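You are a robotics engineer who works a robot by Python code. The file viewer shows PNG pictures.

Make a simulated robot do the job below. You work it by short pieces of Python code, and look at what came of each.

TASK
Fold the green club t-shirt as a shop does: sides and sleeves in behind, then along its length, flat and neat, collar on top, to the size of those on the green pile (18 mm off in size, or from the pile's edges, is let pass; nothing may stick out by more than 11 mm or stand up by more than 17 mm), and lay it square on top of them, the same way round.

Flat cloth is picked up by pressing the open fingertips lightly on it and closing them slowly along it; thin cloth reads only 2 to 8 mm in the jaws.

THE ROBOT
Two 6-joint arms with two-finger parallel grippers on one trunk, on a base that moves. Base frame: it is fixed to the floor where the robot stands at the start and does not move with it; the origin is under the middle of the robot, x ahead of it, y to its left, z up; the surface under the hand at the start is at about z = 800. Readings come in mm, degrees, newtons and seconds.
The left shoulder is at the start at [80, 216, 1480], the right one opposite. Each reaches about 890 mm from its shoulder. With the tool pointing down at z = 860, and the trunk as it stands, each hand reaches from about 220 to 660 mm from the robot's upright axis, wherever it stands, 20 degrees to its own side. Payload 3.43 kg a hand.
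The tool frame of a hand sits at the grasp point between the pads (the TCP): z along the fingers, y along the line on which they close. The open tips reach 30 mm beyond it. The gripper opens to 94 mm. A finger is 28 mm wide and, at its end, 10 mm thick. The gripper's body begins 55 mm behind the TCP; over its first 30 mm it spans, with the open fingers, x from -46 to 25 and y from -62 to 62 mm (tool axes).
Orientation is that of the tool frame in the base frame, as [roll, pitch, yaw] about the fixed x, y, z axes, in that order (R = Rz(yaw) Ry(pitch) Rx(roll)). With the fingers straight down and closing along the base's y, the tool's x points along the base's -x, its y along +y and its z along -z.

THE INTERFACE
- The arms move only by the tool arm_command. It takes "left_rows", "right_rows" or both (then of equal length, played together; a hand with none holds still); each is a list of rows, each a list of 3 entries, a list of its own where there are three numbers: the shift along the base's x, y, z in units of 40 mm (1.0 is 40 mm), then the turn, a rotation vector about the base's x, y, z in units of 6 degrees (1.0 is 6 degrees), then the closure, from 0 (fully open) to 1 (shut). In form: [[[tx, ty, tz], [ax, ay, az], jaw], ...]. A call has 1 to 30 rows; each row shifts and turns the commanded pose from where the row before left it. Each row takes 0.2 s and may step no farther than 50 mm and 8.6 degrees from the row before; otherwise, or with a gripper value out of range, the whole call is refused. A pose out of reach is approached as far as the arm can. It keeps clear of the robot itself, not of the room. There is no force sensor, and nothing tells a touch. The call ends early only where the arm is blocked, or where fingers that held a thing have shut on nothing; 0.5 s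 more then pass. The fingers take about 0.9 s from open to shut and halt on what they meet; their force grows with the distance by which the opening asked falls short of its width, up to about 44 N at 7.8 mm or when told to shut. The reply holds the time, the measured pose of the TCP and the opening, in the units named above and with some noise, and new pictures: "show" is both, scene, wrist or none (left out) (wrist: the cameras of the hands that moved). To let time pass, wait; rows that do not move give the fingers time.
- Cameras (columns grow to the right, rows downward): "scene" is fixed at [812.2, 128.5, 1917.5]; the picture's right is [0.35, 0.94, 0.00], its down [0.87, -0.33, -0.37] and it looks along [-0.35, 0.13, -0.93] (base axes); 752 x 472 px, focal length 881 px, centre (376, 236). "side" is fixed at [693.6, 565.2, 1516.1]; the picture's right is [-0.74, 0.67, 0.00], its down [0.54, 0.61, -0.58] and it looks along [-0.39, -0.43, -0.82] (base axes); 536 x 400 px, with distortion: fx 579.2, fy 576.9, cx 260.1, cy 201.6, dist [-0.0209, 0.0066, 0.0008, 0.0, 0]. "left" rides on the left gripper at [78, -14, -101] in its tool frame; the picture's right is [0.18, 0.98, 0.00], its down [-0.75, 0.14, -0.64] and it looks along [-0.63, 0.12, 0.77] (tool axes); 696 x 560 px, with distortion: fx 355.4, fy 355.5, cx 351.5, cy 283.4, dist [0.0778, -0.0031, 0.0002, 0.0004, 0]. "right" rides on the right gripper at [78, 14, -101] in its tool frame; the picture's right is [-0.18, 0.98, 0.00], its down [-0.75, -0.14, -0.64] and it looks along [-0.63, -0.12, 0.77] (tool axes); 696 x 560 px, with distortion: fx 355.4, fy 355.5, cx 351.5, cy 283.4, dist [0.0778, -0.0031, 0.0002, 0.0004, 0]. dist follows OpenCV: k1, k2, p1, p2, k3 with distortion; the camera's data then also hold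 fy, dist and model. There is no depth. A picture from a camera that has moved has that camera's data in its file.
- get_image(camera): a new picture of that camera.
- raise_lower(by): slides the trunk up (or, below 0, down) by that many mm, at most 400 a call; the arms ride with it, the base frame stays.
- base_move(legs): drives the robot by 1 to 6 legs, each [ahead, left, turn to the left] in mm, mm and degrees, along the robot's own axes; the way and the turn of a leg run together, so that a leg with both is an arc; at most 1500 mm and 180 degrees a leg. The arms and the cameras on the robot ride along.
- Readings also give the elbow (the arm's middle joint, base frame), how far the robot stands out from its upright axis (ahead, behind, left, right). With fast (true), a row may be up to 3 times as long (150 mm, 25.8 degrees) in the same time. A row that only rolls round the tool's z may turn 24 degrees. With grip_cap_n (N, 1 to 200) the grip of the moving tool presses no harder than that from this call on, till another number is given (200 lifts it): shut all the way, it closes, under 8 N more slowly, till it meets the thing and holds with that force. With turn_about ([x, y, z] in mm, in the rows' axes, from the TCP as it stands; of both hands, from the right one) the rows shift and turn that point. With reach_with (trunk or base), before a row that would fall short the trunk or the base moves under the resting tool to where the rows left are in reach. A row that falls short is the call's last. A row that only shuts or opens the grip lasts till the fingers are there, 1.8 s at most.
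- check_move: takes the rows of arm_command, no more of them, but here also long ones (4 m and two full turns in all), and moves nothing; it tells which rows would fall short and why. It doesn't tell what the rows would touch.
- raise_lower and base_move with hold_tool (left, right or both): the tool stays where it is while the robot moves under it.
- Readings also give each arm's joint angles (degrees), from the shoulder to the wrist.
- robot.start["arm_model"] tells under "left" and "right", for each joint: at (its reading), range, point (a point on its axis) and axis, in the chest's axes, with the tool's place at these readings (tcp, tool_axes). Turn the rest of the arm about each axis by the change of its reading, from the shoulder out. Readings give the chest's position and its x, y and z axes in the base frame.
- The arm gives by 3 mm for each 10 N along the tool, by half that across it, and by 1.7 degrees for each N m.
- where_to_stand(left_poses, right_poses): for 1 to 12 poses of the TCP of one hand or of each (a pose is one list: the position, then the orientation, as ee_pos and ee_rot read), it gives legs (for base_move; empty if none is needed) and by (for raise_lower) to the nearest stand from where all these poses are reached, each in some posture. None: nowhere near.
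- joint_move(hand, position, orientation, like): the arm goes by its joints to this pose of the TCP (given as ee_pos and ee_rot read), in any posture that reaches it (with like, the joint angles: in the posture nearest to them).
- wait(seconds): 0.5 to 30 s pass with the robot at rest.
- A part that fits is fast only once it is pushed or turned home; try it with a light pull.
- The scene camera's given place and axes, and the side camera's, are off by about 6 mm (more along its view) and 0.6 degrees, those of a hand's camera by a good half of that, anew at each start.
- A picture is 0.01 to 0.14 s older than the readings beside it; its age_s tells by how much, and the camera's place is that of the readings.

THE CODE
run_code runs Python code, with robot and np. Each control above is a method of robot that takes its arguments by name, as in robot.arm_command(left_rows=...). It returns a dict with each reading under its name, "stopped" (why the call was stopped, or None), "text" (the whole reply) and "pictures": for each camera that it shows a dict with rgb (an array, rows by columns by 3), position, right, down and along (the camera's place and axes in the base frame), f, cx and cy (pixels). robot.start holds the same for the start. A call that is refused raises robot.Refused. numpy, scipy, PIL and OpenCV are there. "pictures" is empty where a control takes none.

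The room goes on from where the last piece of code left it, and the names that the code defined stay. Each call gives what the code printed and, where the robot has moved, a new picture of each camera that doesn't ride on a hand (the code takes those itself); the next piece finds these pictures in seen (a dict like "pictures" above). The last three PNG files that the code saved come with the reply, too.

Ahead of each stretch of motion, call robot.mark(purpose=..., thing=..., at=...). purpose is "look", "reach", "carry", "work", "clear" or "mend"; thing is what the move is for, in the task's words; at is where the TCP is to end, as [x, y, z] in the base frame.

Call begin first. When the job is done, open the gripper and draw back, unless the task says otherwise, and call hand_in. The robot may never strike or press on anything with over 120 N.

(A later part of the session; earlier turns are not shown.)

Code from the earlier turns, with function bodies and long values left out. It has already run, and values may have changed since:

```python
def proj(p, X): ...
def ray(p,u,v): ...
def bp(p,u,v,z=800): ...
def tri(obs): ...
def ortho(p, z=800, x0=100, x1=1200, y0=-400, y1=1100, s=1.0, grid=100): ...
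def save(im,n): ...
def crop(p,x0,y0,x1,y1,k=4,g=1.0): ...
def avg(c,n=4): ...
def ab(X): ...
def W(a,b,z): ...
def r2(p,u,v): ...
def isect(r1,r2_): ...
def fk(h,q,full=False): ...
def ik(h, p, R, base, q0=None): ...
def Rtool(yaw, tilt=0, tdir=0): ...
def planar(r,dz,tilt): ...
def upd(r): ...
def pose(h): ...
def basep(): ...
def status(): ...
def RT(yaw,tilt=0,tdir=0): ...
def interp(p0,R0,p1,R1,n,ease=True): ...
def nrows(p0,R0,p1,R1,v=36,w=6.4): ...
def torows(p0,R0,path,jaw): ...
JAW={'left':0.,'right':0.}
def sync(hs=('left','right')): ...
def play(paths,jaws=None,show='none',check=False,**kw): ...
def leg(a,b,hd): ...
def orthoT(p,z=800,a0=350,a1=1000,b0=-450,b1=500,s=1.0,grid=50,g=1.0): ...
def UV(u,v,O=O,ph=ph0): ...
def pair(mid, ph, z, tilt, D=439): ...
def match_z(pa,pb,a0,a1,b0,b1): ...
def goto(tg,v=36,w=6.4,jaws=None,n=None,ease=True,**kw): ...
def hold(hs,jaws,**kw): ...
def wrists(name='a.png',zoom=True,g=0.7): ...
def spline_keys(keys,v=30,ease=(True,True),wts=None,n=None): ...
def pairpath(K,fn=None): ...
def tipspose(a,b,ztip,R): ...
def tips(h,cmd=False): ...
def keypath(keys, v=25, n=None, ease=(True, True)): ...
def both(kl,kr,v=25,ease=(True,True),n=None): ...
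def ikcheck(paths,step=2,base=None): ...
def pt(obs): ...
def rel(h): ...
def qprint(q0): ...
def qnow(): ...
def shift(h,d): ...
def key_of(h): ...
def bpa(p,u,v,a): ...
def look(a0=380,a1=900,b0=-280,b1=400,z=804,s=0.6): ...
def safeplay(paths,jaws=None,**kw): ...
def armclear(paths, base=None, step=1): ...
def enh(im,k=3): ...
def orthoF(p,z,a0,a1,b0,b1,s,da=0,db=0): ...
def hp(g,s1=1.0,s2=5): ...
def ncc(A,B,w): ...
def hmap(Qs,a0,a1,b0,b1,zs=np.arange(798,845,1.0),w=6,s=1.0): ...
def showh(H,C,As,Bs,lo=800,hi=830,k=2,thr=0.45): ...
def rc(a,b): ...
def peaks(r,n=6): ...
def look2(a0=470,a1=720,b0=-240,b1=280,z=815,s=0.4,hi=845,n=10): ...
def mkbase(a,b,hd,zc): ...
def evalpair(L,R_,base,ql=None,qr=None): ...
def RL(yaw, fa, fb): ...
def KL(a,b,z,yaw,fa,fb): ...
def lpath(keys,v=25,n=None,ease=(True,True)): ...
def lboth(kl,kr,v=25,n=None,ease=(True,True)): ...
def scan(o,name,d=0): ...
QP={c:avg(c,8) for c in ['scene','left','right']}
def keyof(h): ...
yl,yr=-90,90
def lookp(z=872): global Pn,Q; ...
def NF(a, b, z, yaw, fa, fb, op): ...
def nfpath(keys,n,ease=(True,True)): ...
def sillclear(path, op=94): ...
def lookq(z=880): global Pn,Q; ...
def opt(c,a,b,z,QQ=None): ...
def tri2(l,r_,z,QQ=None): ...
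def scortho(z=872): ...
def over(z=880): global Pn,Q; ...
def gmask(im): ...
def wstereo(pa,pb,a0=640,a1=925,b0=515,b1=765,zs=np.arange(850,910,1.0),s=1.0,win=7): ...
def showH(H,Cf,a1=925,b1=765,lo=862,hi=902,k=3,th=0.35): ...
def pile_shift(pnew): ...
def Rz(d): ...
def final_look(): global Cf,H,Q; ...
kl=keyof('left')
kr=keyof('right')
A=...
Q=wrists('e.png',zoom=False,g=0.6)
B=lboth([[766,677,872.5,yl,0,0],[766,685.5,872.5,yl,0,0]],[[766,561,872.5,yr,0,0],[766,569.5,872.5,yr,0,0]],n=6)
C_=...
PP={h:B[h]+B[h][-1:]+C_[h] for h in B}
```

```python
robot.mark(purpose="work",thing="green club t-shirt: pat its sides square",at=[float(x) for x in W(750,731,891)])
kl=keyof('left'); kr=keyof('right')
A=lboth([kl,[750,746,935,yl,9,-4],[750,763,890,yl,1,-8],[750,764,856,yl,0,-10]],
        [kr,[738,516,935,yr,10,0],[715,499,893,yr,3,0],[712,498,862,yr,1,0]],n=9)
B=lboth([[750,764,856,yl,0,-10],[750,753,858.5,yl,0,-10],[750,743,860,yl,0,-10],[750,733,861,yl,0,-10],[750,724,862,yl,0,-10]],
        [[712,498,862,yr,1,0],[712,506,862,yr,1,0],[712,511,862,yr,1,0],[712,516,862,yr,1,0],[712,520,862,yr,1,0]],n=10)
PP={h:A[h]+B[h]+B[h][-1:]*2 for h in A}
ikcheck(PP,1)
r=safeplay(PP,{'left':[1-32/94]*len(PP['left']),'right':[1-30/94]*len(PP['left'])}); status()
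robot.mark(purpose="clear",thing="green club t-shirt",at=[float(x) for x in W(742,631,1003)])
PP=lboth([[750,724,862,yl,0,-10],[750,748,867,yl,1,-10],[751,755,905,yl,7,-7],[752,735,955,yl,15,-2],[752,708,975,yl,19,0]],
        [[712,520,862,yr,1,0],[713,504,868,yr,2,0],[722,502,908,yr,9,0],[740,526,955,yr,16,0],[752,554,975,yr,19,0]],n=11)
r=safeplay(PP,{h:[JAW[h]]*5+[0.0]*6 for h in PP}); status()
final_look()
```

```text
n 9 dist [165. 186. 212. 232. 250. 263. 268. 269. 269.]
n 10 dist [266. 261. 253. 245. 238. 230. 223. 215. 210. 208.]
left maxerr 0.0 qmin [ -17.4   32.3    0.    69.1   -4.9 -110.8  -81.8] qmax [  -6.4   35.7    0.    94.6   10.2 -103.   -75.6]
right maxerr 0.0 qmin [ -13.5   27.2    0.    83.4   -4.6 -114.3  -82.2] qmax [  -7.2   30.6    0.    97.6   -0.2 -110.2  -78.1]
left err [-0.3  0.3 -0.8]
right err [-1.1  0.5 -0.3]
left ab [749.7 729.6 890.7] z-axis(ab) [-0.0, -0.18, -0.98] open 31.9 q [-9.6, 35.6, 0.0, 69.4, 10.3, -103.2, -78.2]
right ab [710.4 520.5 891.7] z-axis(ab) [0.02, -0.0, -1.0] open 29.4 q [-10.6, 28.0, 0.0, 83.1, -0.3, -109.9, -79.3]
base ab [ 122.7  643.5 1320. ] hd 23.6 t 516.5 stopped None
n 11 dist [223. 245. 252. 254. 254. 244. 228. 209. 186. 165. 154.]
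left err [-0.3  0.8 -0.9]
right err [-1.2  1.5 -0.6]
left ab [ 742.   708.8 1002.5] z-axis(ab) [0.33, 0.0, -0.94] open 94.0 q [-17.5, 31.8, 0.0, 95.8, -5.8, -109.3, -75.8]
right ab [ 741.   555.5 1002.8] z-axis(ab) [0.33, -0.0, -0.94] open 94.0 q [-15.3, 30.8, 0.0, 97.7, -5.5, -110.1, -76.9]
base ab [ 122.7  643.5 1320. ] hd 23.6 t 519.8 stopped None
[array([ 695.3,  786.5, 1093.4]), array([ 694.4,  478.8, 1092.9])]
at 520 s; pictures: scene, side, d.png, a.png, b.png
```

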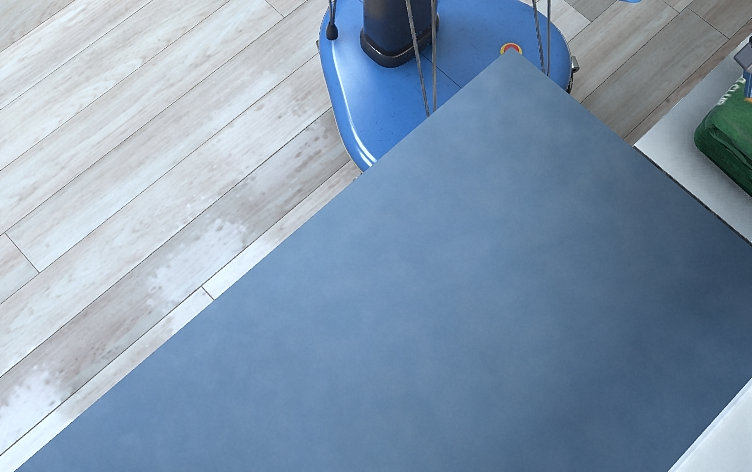

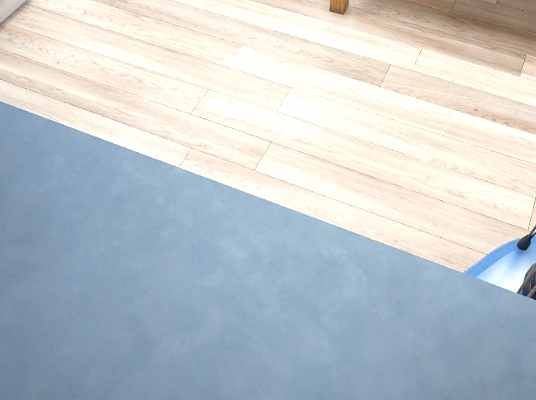

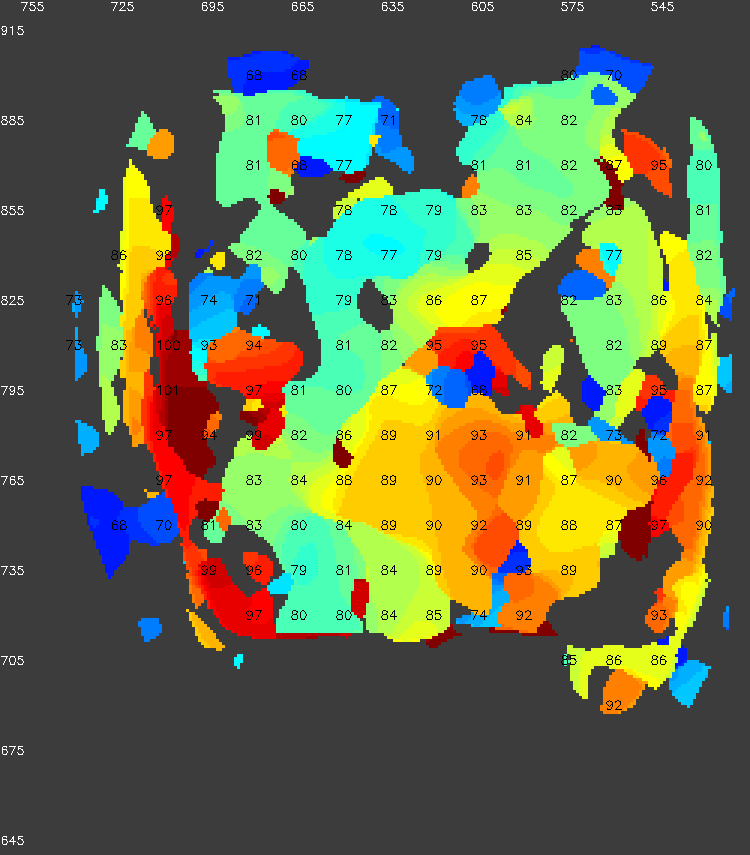

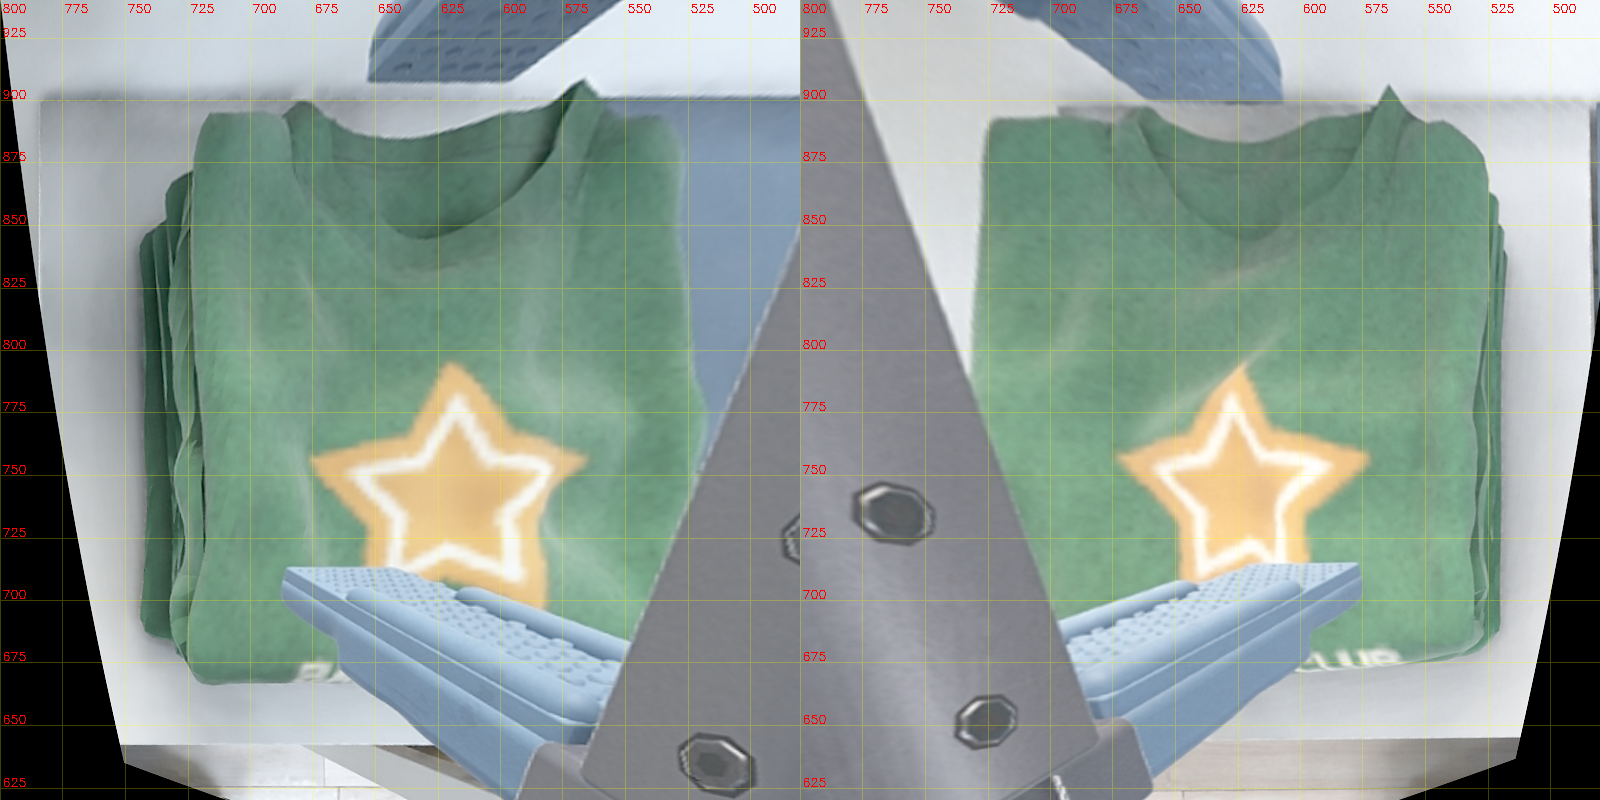

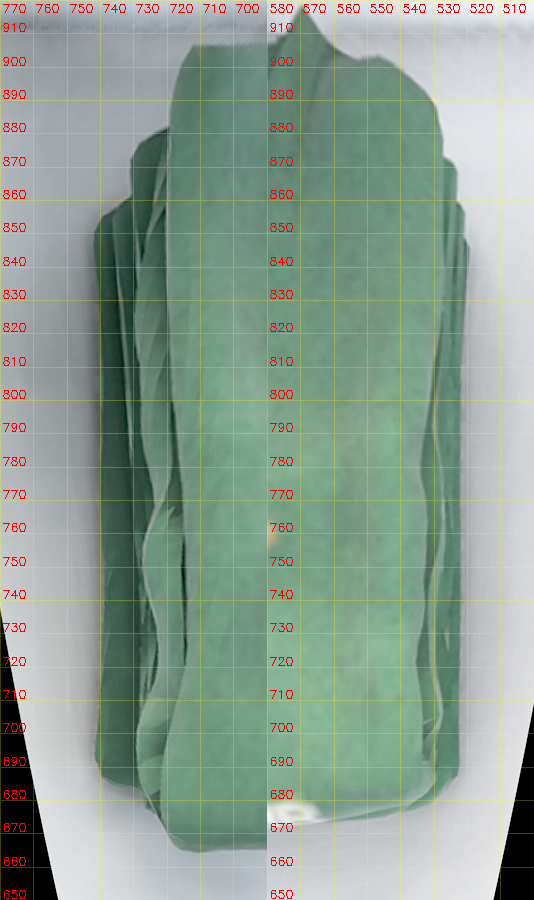

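```python
QA=Q
robot.mark(purpose="clear",thing="green club t-shirt",at=[float(x) for x in W(665,631,1003)])
PP=lboth([[752,708,975,yl,19,0],[680,708,976,yl,29,0]],[[752,554,975,yr,19,0],[680,554,976,yr,29,0]],n=6)
ikcheck(PP,1)
r=safeplay(PP); status()
QB={c:avg(c,6) for c in ['left','right']}
HL,CL=wstereo(QA['left'],QB['left'],zs=np.arange(866,910,0.5),win=5)
HR,CR=wstereo(QA['right'],QB['right'],zs=np.arange(866,910,0.5),win=5)
save(np.hstack([showH(HL,CL,th=0.5),showH(HR,CR,th=0.5)]),'d.png')
save(np.hstack([orthoT(QB[c],884,620,940,480,800,0.4,25,0.55) for c in QB]),'a.png')
```

```text
n 6 dist [154. 154. 154. 154. 154. 154.]
left maxerr 0.0 qmin [ -23.2   17.4    0.    97.4  -11.2 -109.2  -75.1] qmax [ -18.7   30.9    0.   117.    -6.4 -107.   -73.4]
right maxerr 0.0 qmin [ -18.5   15.6    0.   100.3   -9.6 -110.3  -77.6] qmax [ -14.6   29.3    0.   119.9   -5.5 -107.6  -76.1]
left err [-0.9  0.9 -0.6]
right err [-0.5  1.4 -0. ]
left ab [ 664.6  708.9 1001.6] z-axis(ab) [0.48, 0.0, -0.88] open 94.0 q [-22.1, 17.1, 0.0, 117.6, -10.7, -107.4, -74.0]
right ab [ 664.9  555.4 1002.2] z-axis(ab) [0.48, 0.0, -0.88] open 94.0 q [-19.6, 16.1, 0.0, 119.2, -10.0, -107.6, -75.3]
base ab [ 122.7  643.5 1320. ] hd 23.6 t 521.5 stopped None
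at 521 s; pictures: scene, side, d.png, a.png
```

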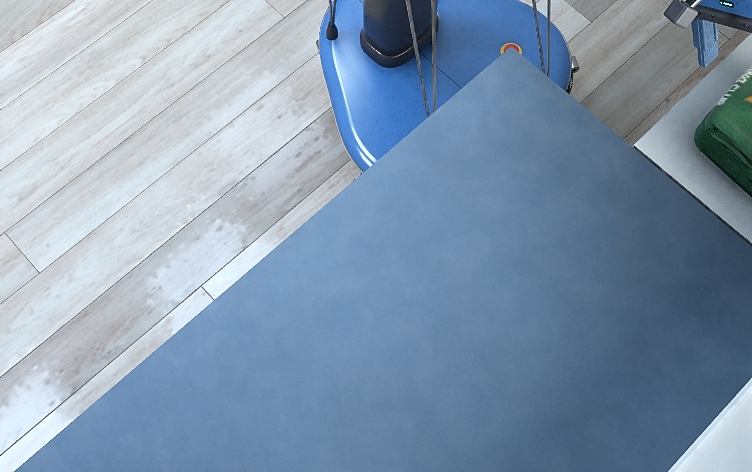

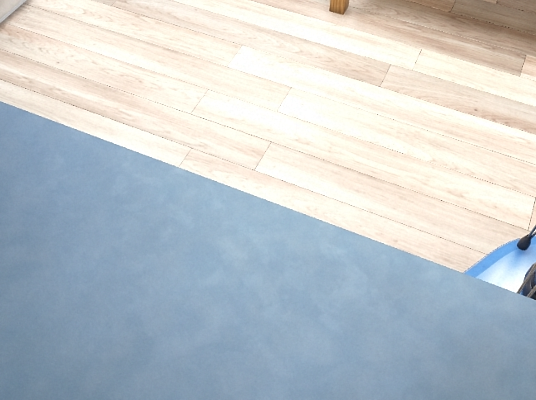

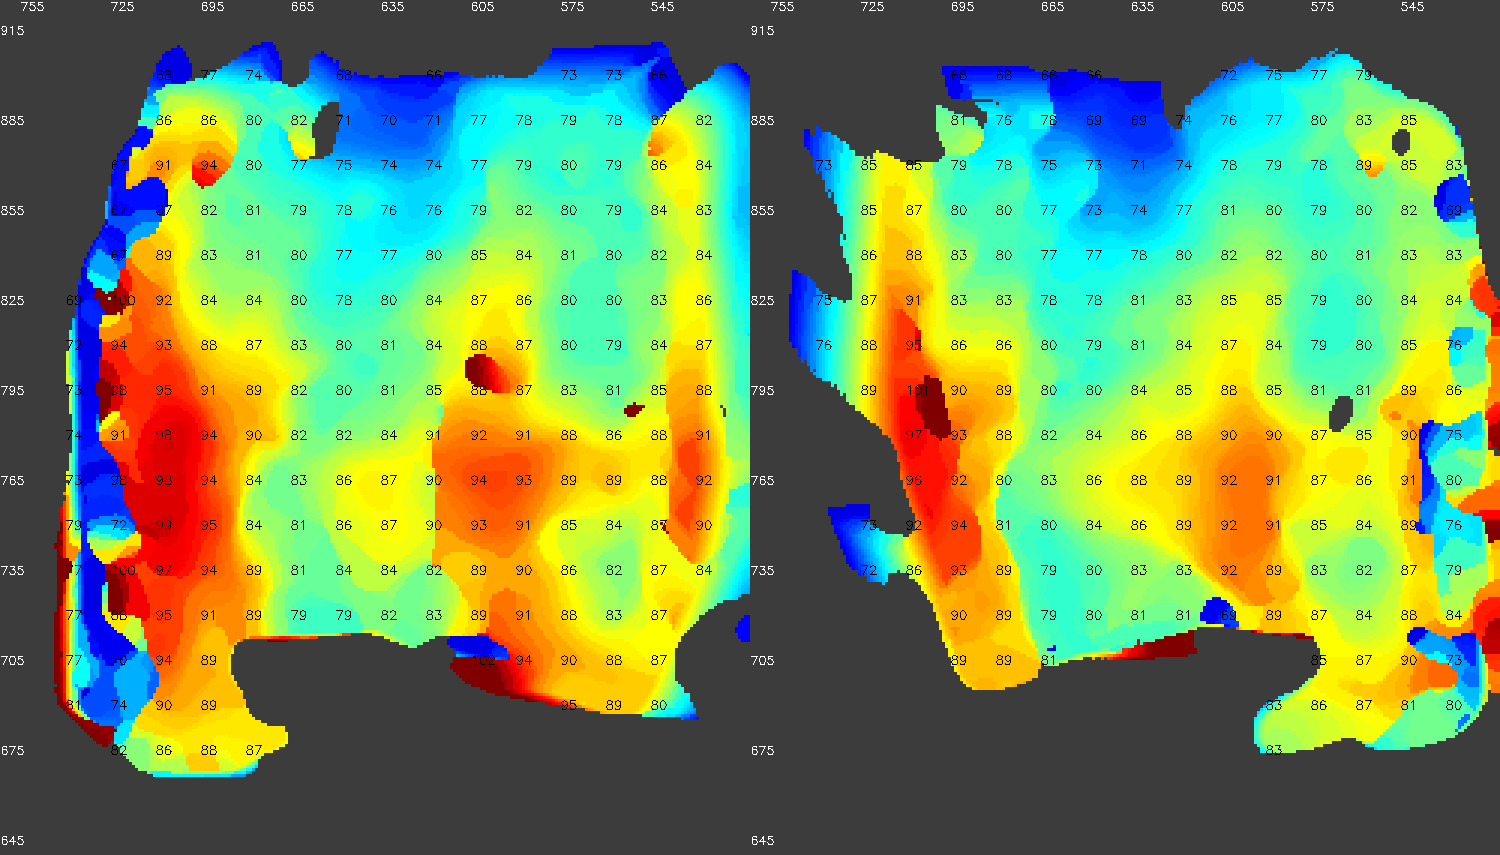

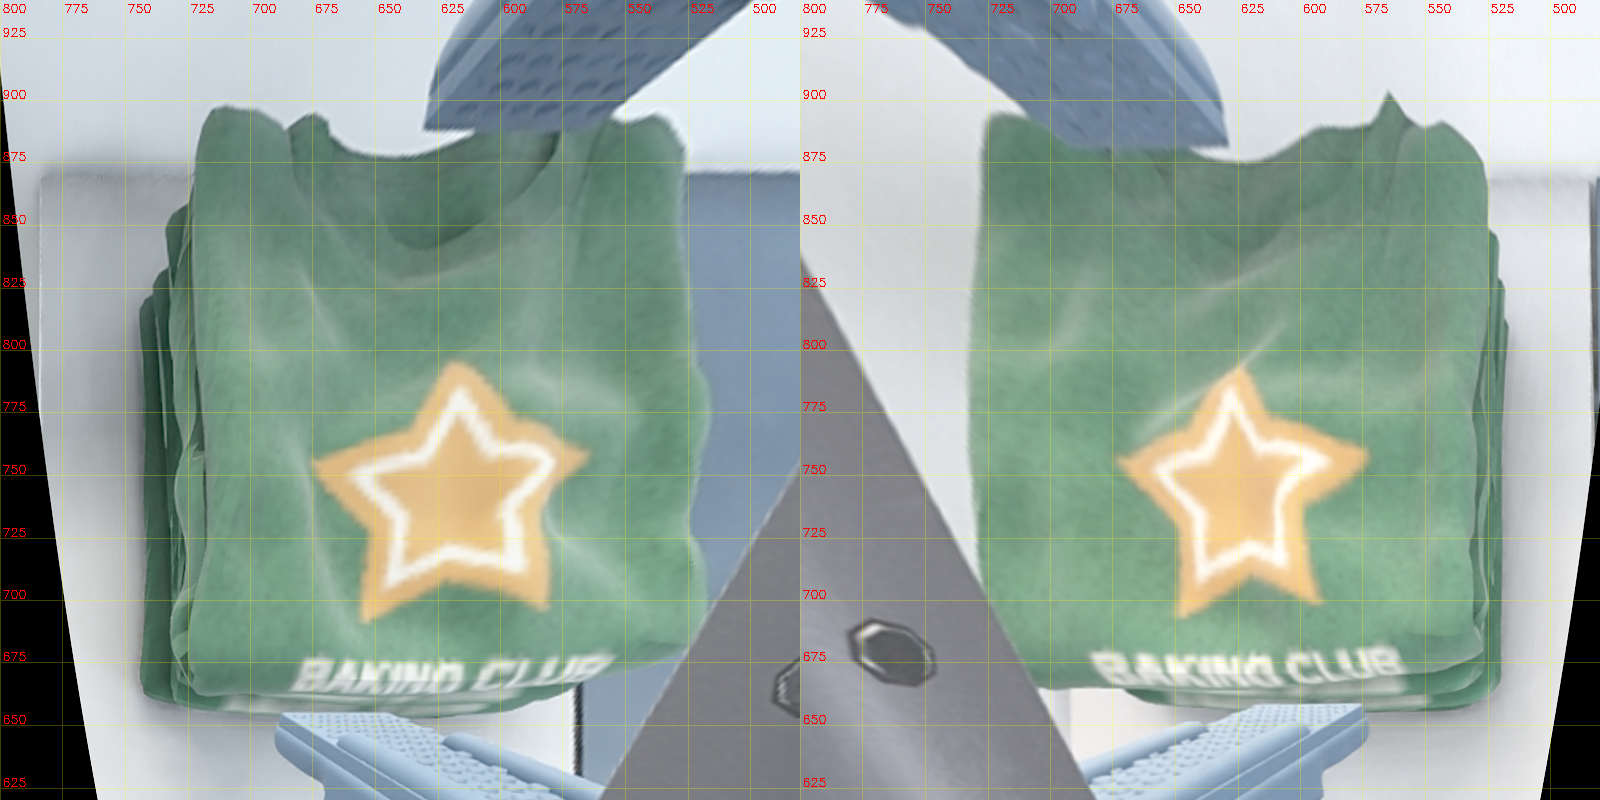

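```python
robot.mark(purpose="work",thing="green club t-shirt: pat it flat",at=[float(x) for x in W(764,705,910)])
kl=keyof('left')
P1_=lpath([kl,[738,706,945,yl,13,0],[762,705,908,yl,2,0],[764,705,880,yl,0,0]],n=10)
P3_=lpath([[764,705,880,yl,0,0],[764,705,906,yl,2,0],[758,707,950,yl,12,0],[752,708,975,yl,19,0]],n=7)
PP={'left':P1_+P1_[-1:]*2+P3_}
ikcheck(PP,1); print(armclear(PP,step=2))
n=len(PP['left'])
r=safeplay(PP,{'left':[1-32/94]*(n-4)+[0.0]*4}); status()
QA={c:avg(c,6) for c in ['left']}
robot.mark(purpose="clear",thing="green club t-shirt",at=[float(x) for x in W(665,708,1003)])
r=safeplay({'left':lpath([[752,708,975,yl,19,0],[680,708,976,yl,29,0]],n=6)}); status()
QB={c:avg(c,6) for c in ['left','right']}
HL,CL=wstereo(QA['left'],QB['left'],zs=np.arange(866,910,0.5),win=5)
save(showH(HL,CL,th=0.5),'d.png')
save(np.hstack([orthoT(QB[c],884,620,940,480,800,0.4,25,0.55) for c in QB]),'a.png')
save(np.hstack([orthoT(QA['left'],872,650,920,690,770,0.3,10,0.55),orthoT(QB['right'],872,650,920,500,580,0.3,10,0.55)]),'b.png')
m=(CL>0.6); m[:, :45]=False; m[:,232:]=False; m[:25]=False
print(np.percentile(HL[m],[5,25,50,75,95,99]))
```

```text
left maxerr 0.0 qmin [ -22.6   18.9    0.    62.6  -10.5 -110.6  -75.2] qmax [ -16.    41.5    0.   115.     0.  -104.1  -73.6]
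[154 158 169 184 185 185 185 185 179 175]
left err [-1.2  0.9 -0.5]
left ab [ 741.   708.9 1002.9] z-axis(ab) [0.32, -0.0, -0.95] open 93.9 q [-17.4, 31.9, 0.0, 95.9, -5.7, -109.6, -75.6]
right ab [ 665.   555.3 1002.2] z-axis(ab) [0.48, 0.0, -0.88] open 94.0 q [-19.6, 16.2, 0.0, 119.1, -9.9, -107.7, -75.3]
base ab [ 122.7  643.5 1320. ] hd 23.6 t 525.6 stopped None
left err [-0.9  0.4 -0.2]
left ab [ 664.6  708.4 1002. ] z-axis(ab) [0.48, 0.0, -0.88] open 93.9 q [-22.2, 17.2, 0.0, 117.5, -10.8, -107.5, -73.9]
right ab [ 665.   555.4 1002.2] z-axis(ab) [0.48, 0.0, -0.88] open 94.0 q [-19.6, 16.2, 0.0, 119.1, -9.9, -107.7, -75.3]
base ab [ 122.7  643.5 1320. ] hd 23.6 t 527.2 stopped None
[874.  880.  883.5 888.  891.5 897. ]
at 527 s; pictures: scene, side, d.png, a.png, b.png
```

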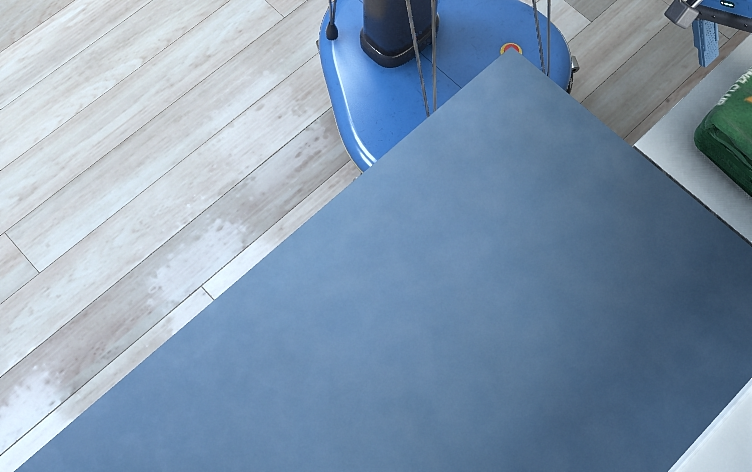

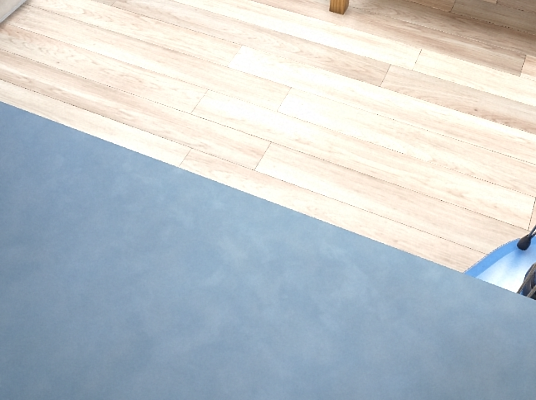

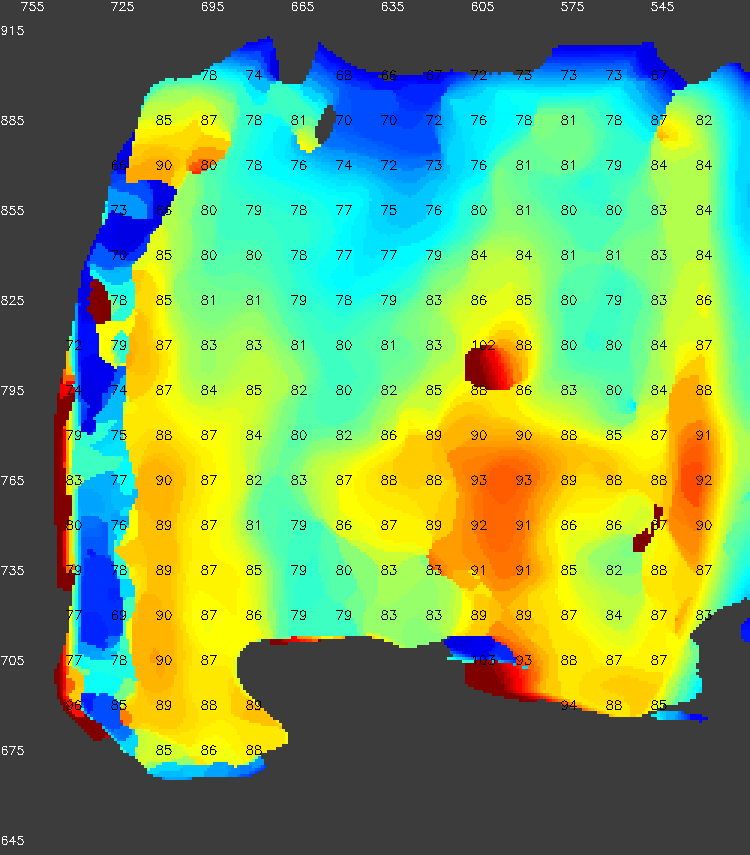

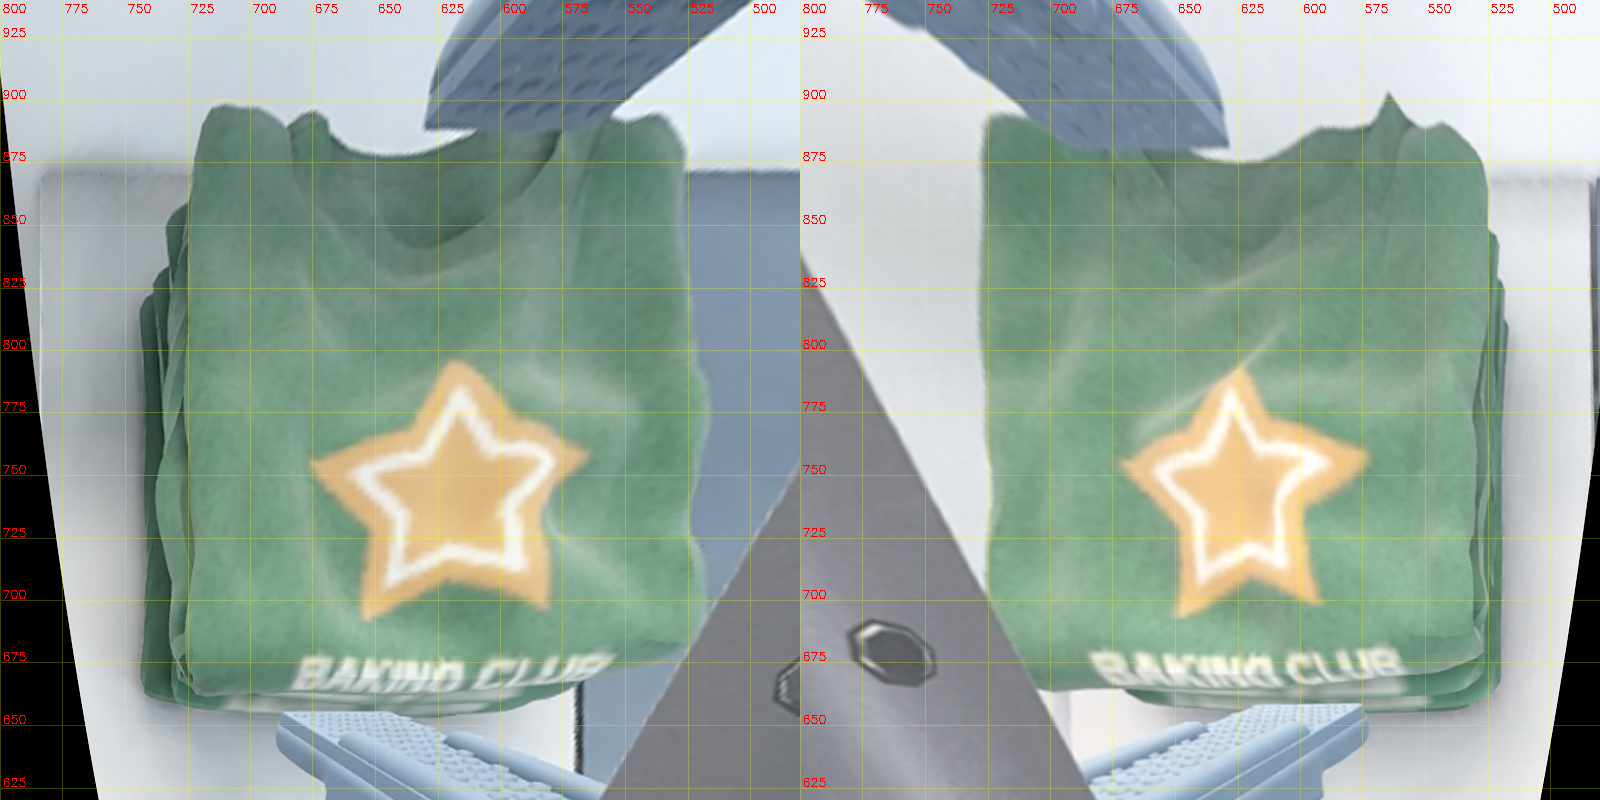

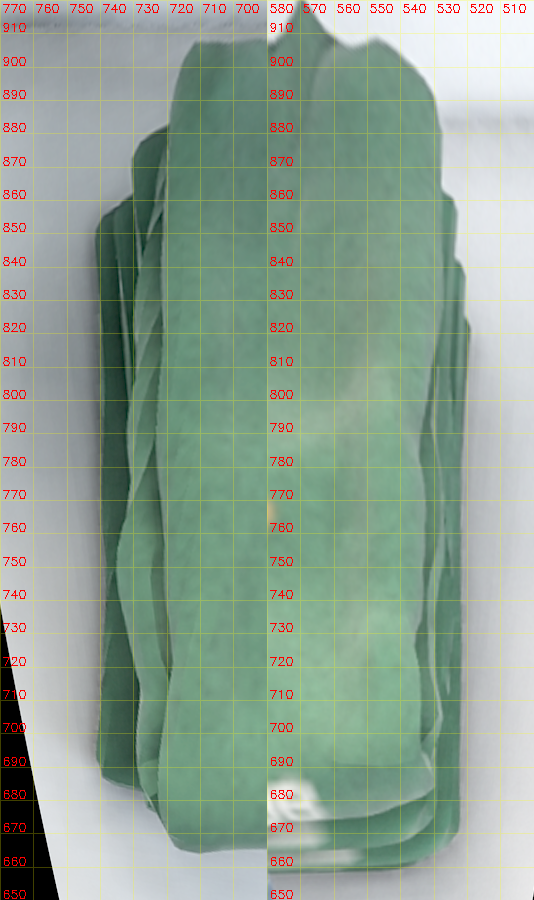

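```python
robot.mark(purpose="work",thing="green club t-shirt: pat its sides square",at=[float(x) for x in W(750,737,891)])
kl=keyof('left')
A_=lpath([kl,[720,746,940,yl,15,-5],[746,763,892,yl,2,-11],[750,763,856,yl,0,-13]],n=10)
B_=lpath([[750,763,856,yl,0,-13],[750,751,858.5,yl,0,-13],[750,740,860.5,yl,0,-13],[750,730,861.5,yl,0,-13]],n=8)
C_=lpath([[750,730,861.5,yl,0,-13],[750,749,866,yl,1,-12],[751,755,905,yl,7,-8],[752,735,955,yl,15,-2],[752,708,975,yl,19,0]],n=10)
PP={'left':A_+B_+B_[-1:]+C_}; n=len(PP['left'])
ikcheck(PP,1)
r=safeplay(PP,{'left':[1-18/94]*(n-5)+[0.0]*5}); status()
QA={c:avg(c,6) for c in ['left']}
robot.mark(purpose="clear",thing="green club t-shirt",at=[float(x) for x in W(665,708,1003)])
r=safeplay({'left':lpath([[752,708,975,yl,19,0],[680,708,976,yl,29,0]],n=6)}); status()
QB={c:avg(c,6) for c in ['left','right']}
HL,CL=wstereo(QA['left'],QB['left'],zs=np.arange(866,910,0.5),win=5)
save(showH(HL,CL,th=0.5),'d.png')
save(np.hstack([orthoT(QB[c],884,620,940,480,800,0.4,25,0.55) for c in QB]),'a.png')
save(np.hstack([orthoT(QA['left'],872,650,920,690,770,0.3,10,0.55),orthoT(QB['right'],872,650,920,500,580,0.3,10,0.55)]),'b.png')
```

```text
left maxerr 0.0 qmin [ -21.8   18.2    0.    69.6   -9.7 -110.5  -82.3] qmax [  -5.2   35.1    0.   115.7   13.3 -102.6  -73.9]
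left err [-0.5  1.2 -0.4]
left ab [ 741.7  709.2 1003. ] z-axis(ab) [0.32, -0.0, -0.95] open 94.0 q [-17.3, 32.0, 0.0, 95.7, -5.5, -109.6, -75.7]
right ab [ 665.1  555.3 1002.2] z-axis(ab) [0.48, 0.0, -0.88] open 94.0 q [-19.6, 16.2, 0.0, 119.1, -9.9, -107.7, -75.3]
base ab [ 122.7  643.5 1320. ] hd 23.6 t 533.5 stopped None
left err [-0.9  0.7 -0.1]
left ab [ 664.6  708.7 1002.1] z-axis(ab) [0.48, 0.0, -0.88] open 94.0 q [-22.1, 17.2, 0.0, 117.6, -10.8, -107.5, -74.0]
right ab [ 665.2  555.2 1002.1] z-axis(ab) [0.48, 0.0, -0.88] open 94.0 q [-19.6, 16.2, 0.0, 119.1, -9.9, -107.7, -75.3]
base ab [ 122.7  643.5 1320. ] hd 23.6 t 535.2 stopped None
at 535 s; pictures: scene, side, d.png, a.png, b.png
```

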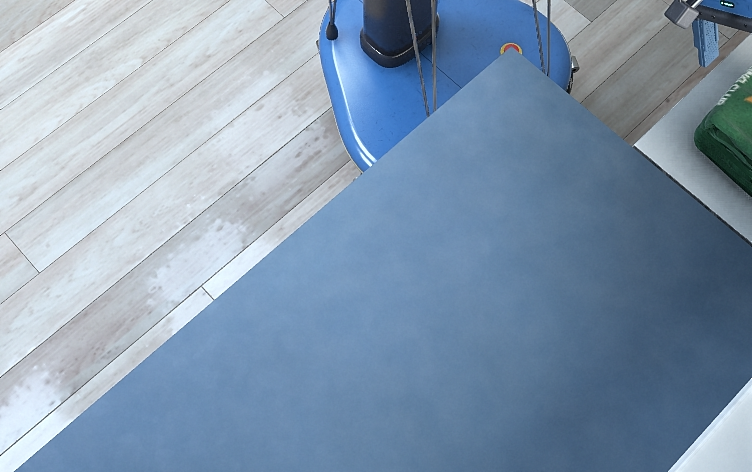

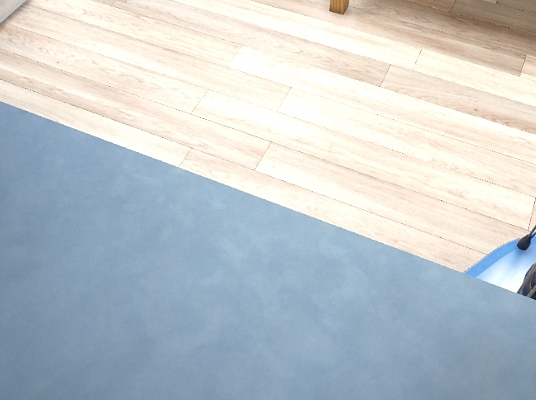

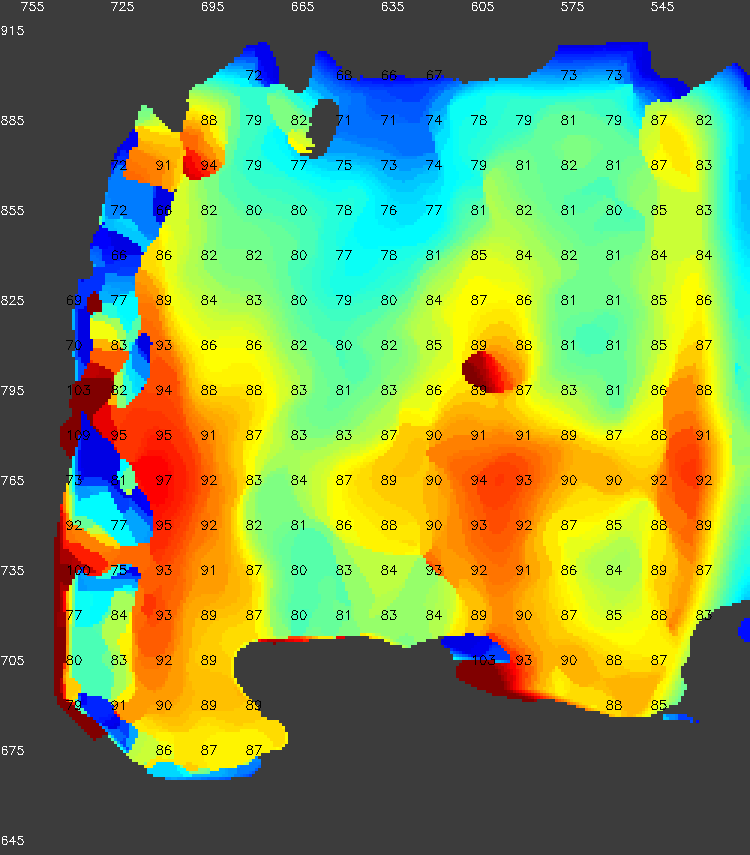

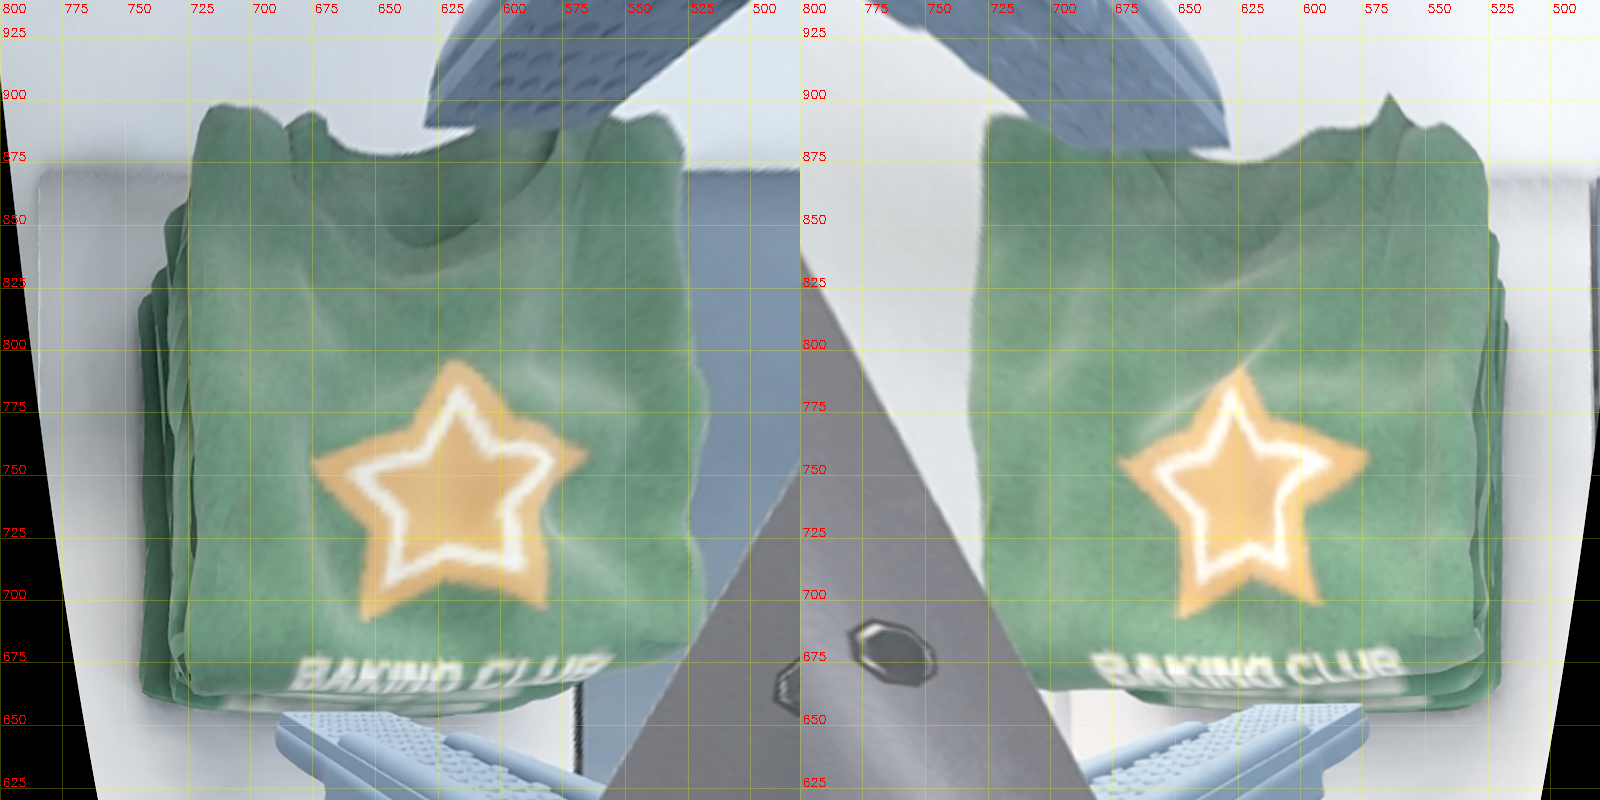

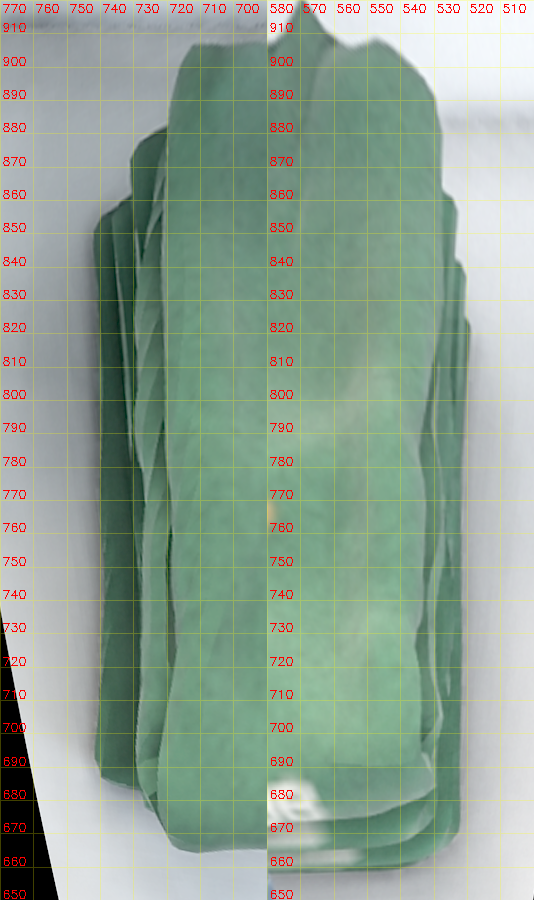

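```python
robot.mark(purpose="clear",thing="green club t-shirt on the green pile",at=[float(x) for x in W(665,632,1140)])
r=robot.raise_lower(by=140); upd(r); sync(); status()
Q={c:avg(c,6) for c in ['left','right']}; Pn={'scene':avg('scene',3)}
save(np.hstack([crop(Q['left'],230,40,560,300,2.4,0.65),crop(Q['right'],136,40,466,300,2.4,0.65)]),'a.png')
save(np.hstack([orthoT(Q[c],882,630,940,490,780,0.4,25,0.6) for c in Q]),'b.png')
save(np.hstack([orthoT(p,858,650,790,490,660,0.25,10,0.55) for p in (QP['scene'],Pn['scene'])]),'c.png')
```

```text
left ab [ 665.4  708.6 1141.2] z-axis(ab) [0.48, 0.0, -0.88] open 94.0 q [-22.1, 17.1, 0.0, 117.4, -10.7, -107.2, -74.0]
right ab [ 664.5  555.4 1141.8] z-axis(ab) [0.48, 0.0, -0.88] open 94.0 q [-19.6, 16.1, 0.0, 119.2, -10.0, -107.7, -75.3]
base ab [ 122.7  643.5 1459.9] hd 23.6 t 537.4 stopped None
at 537 s; pictures: scene, side, a.png, b.png, c.png
```

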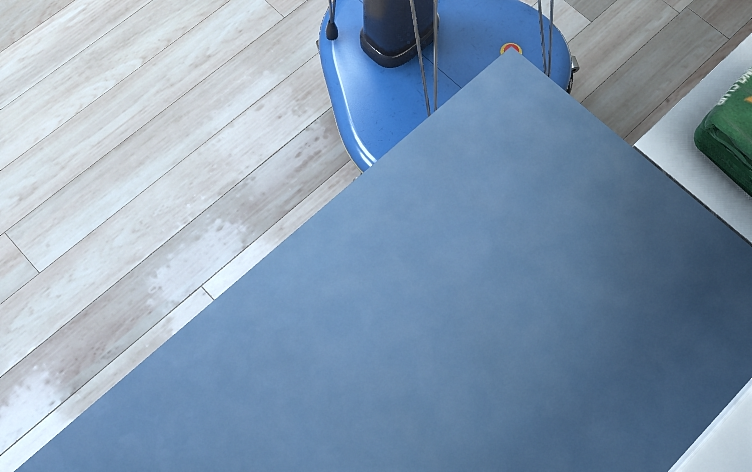

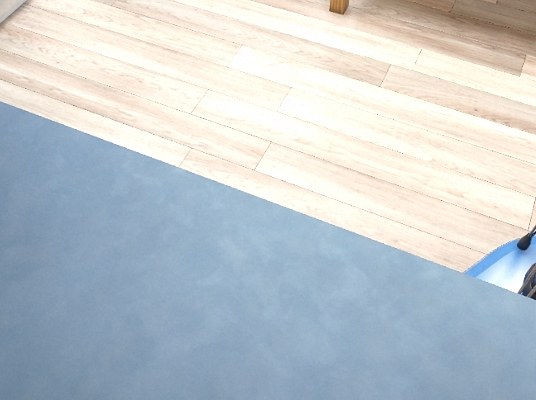

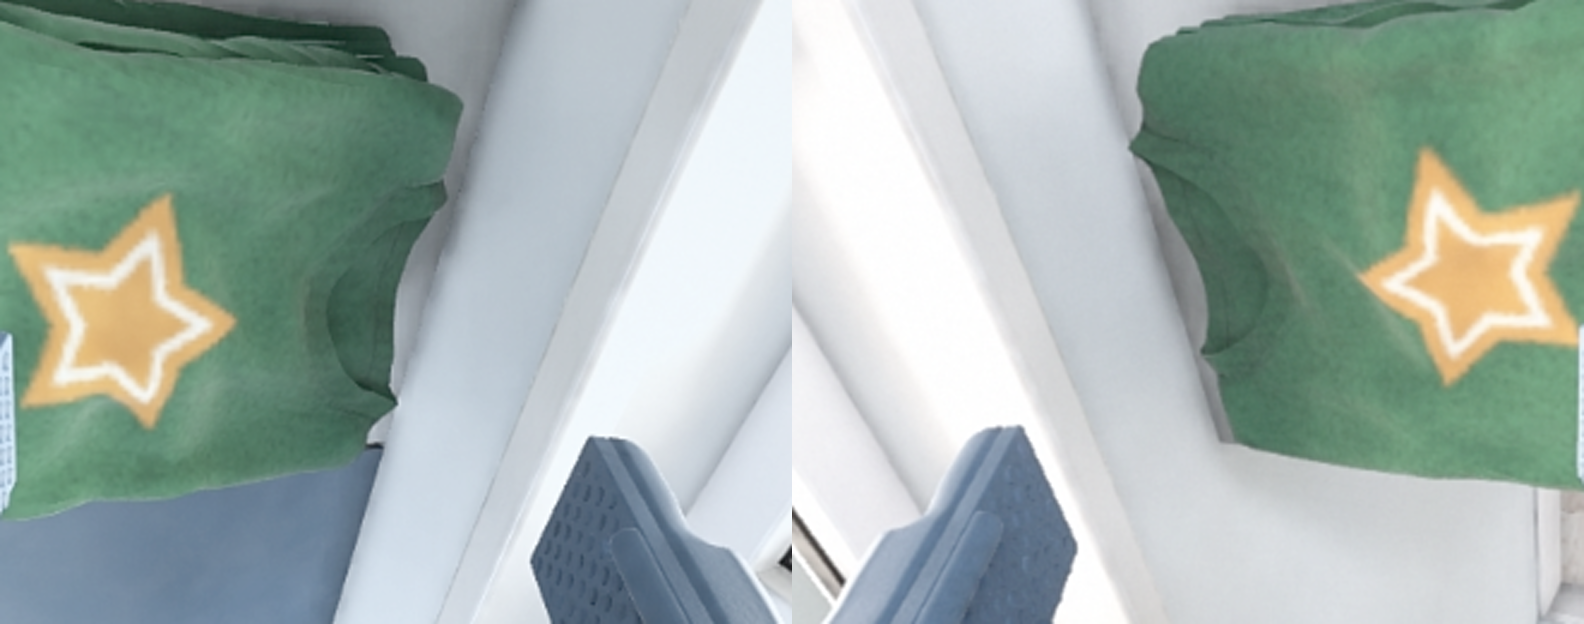

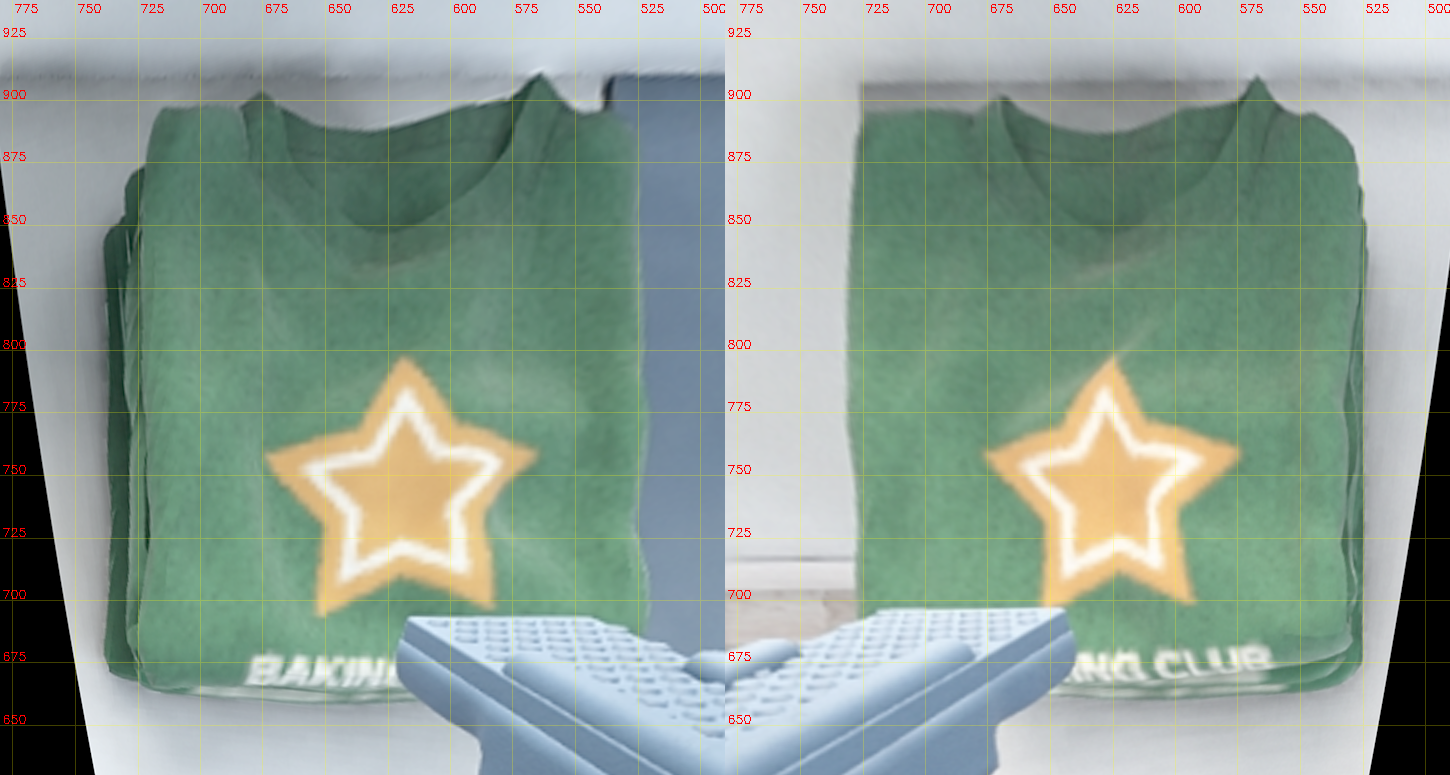

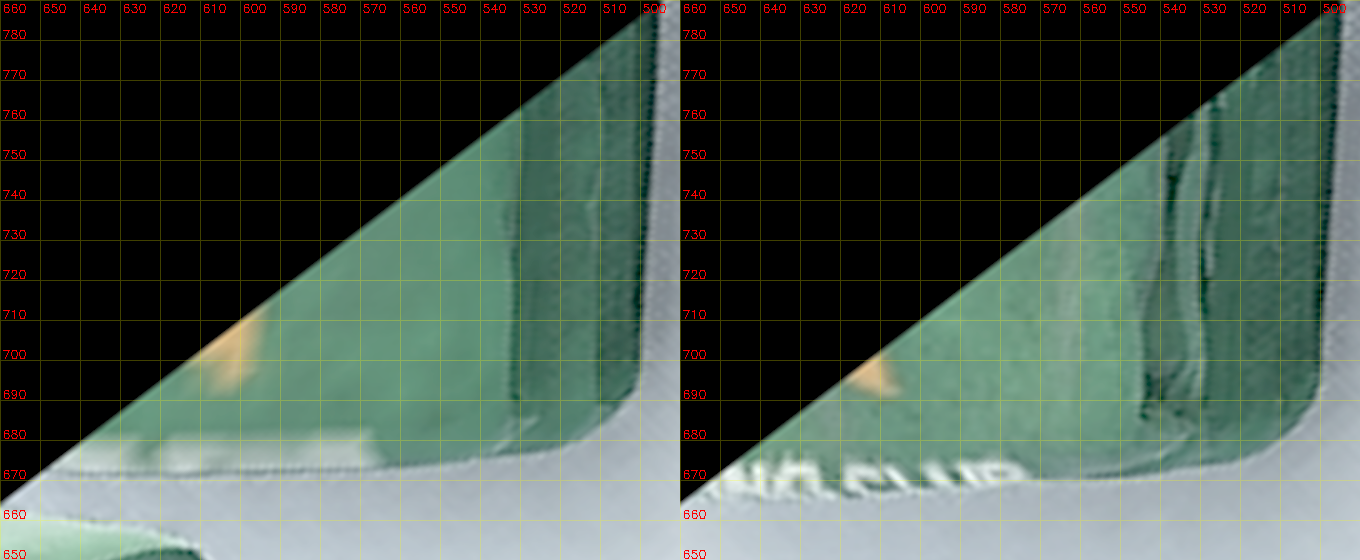

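Request:
hand_in()

```text
Handed in.
```

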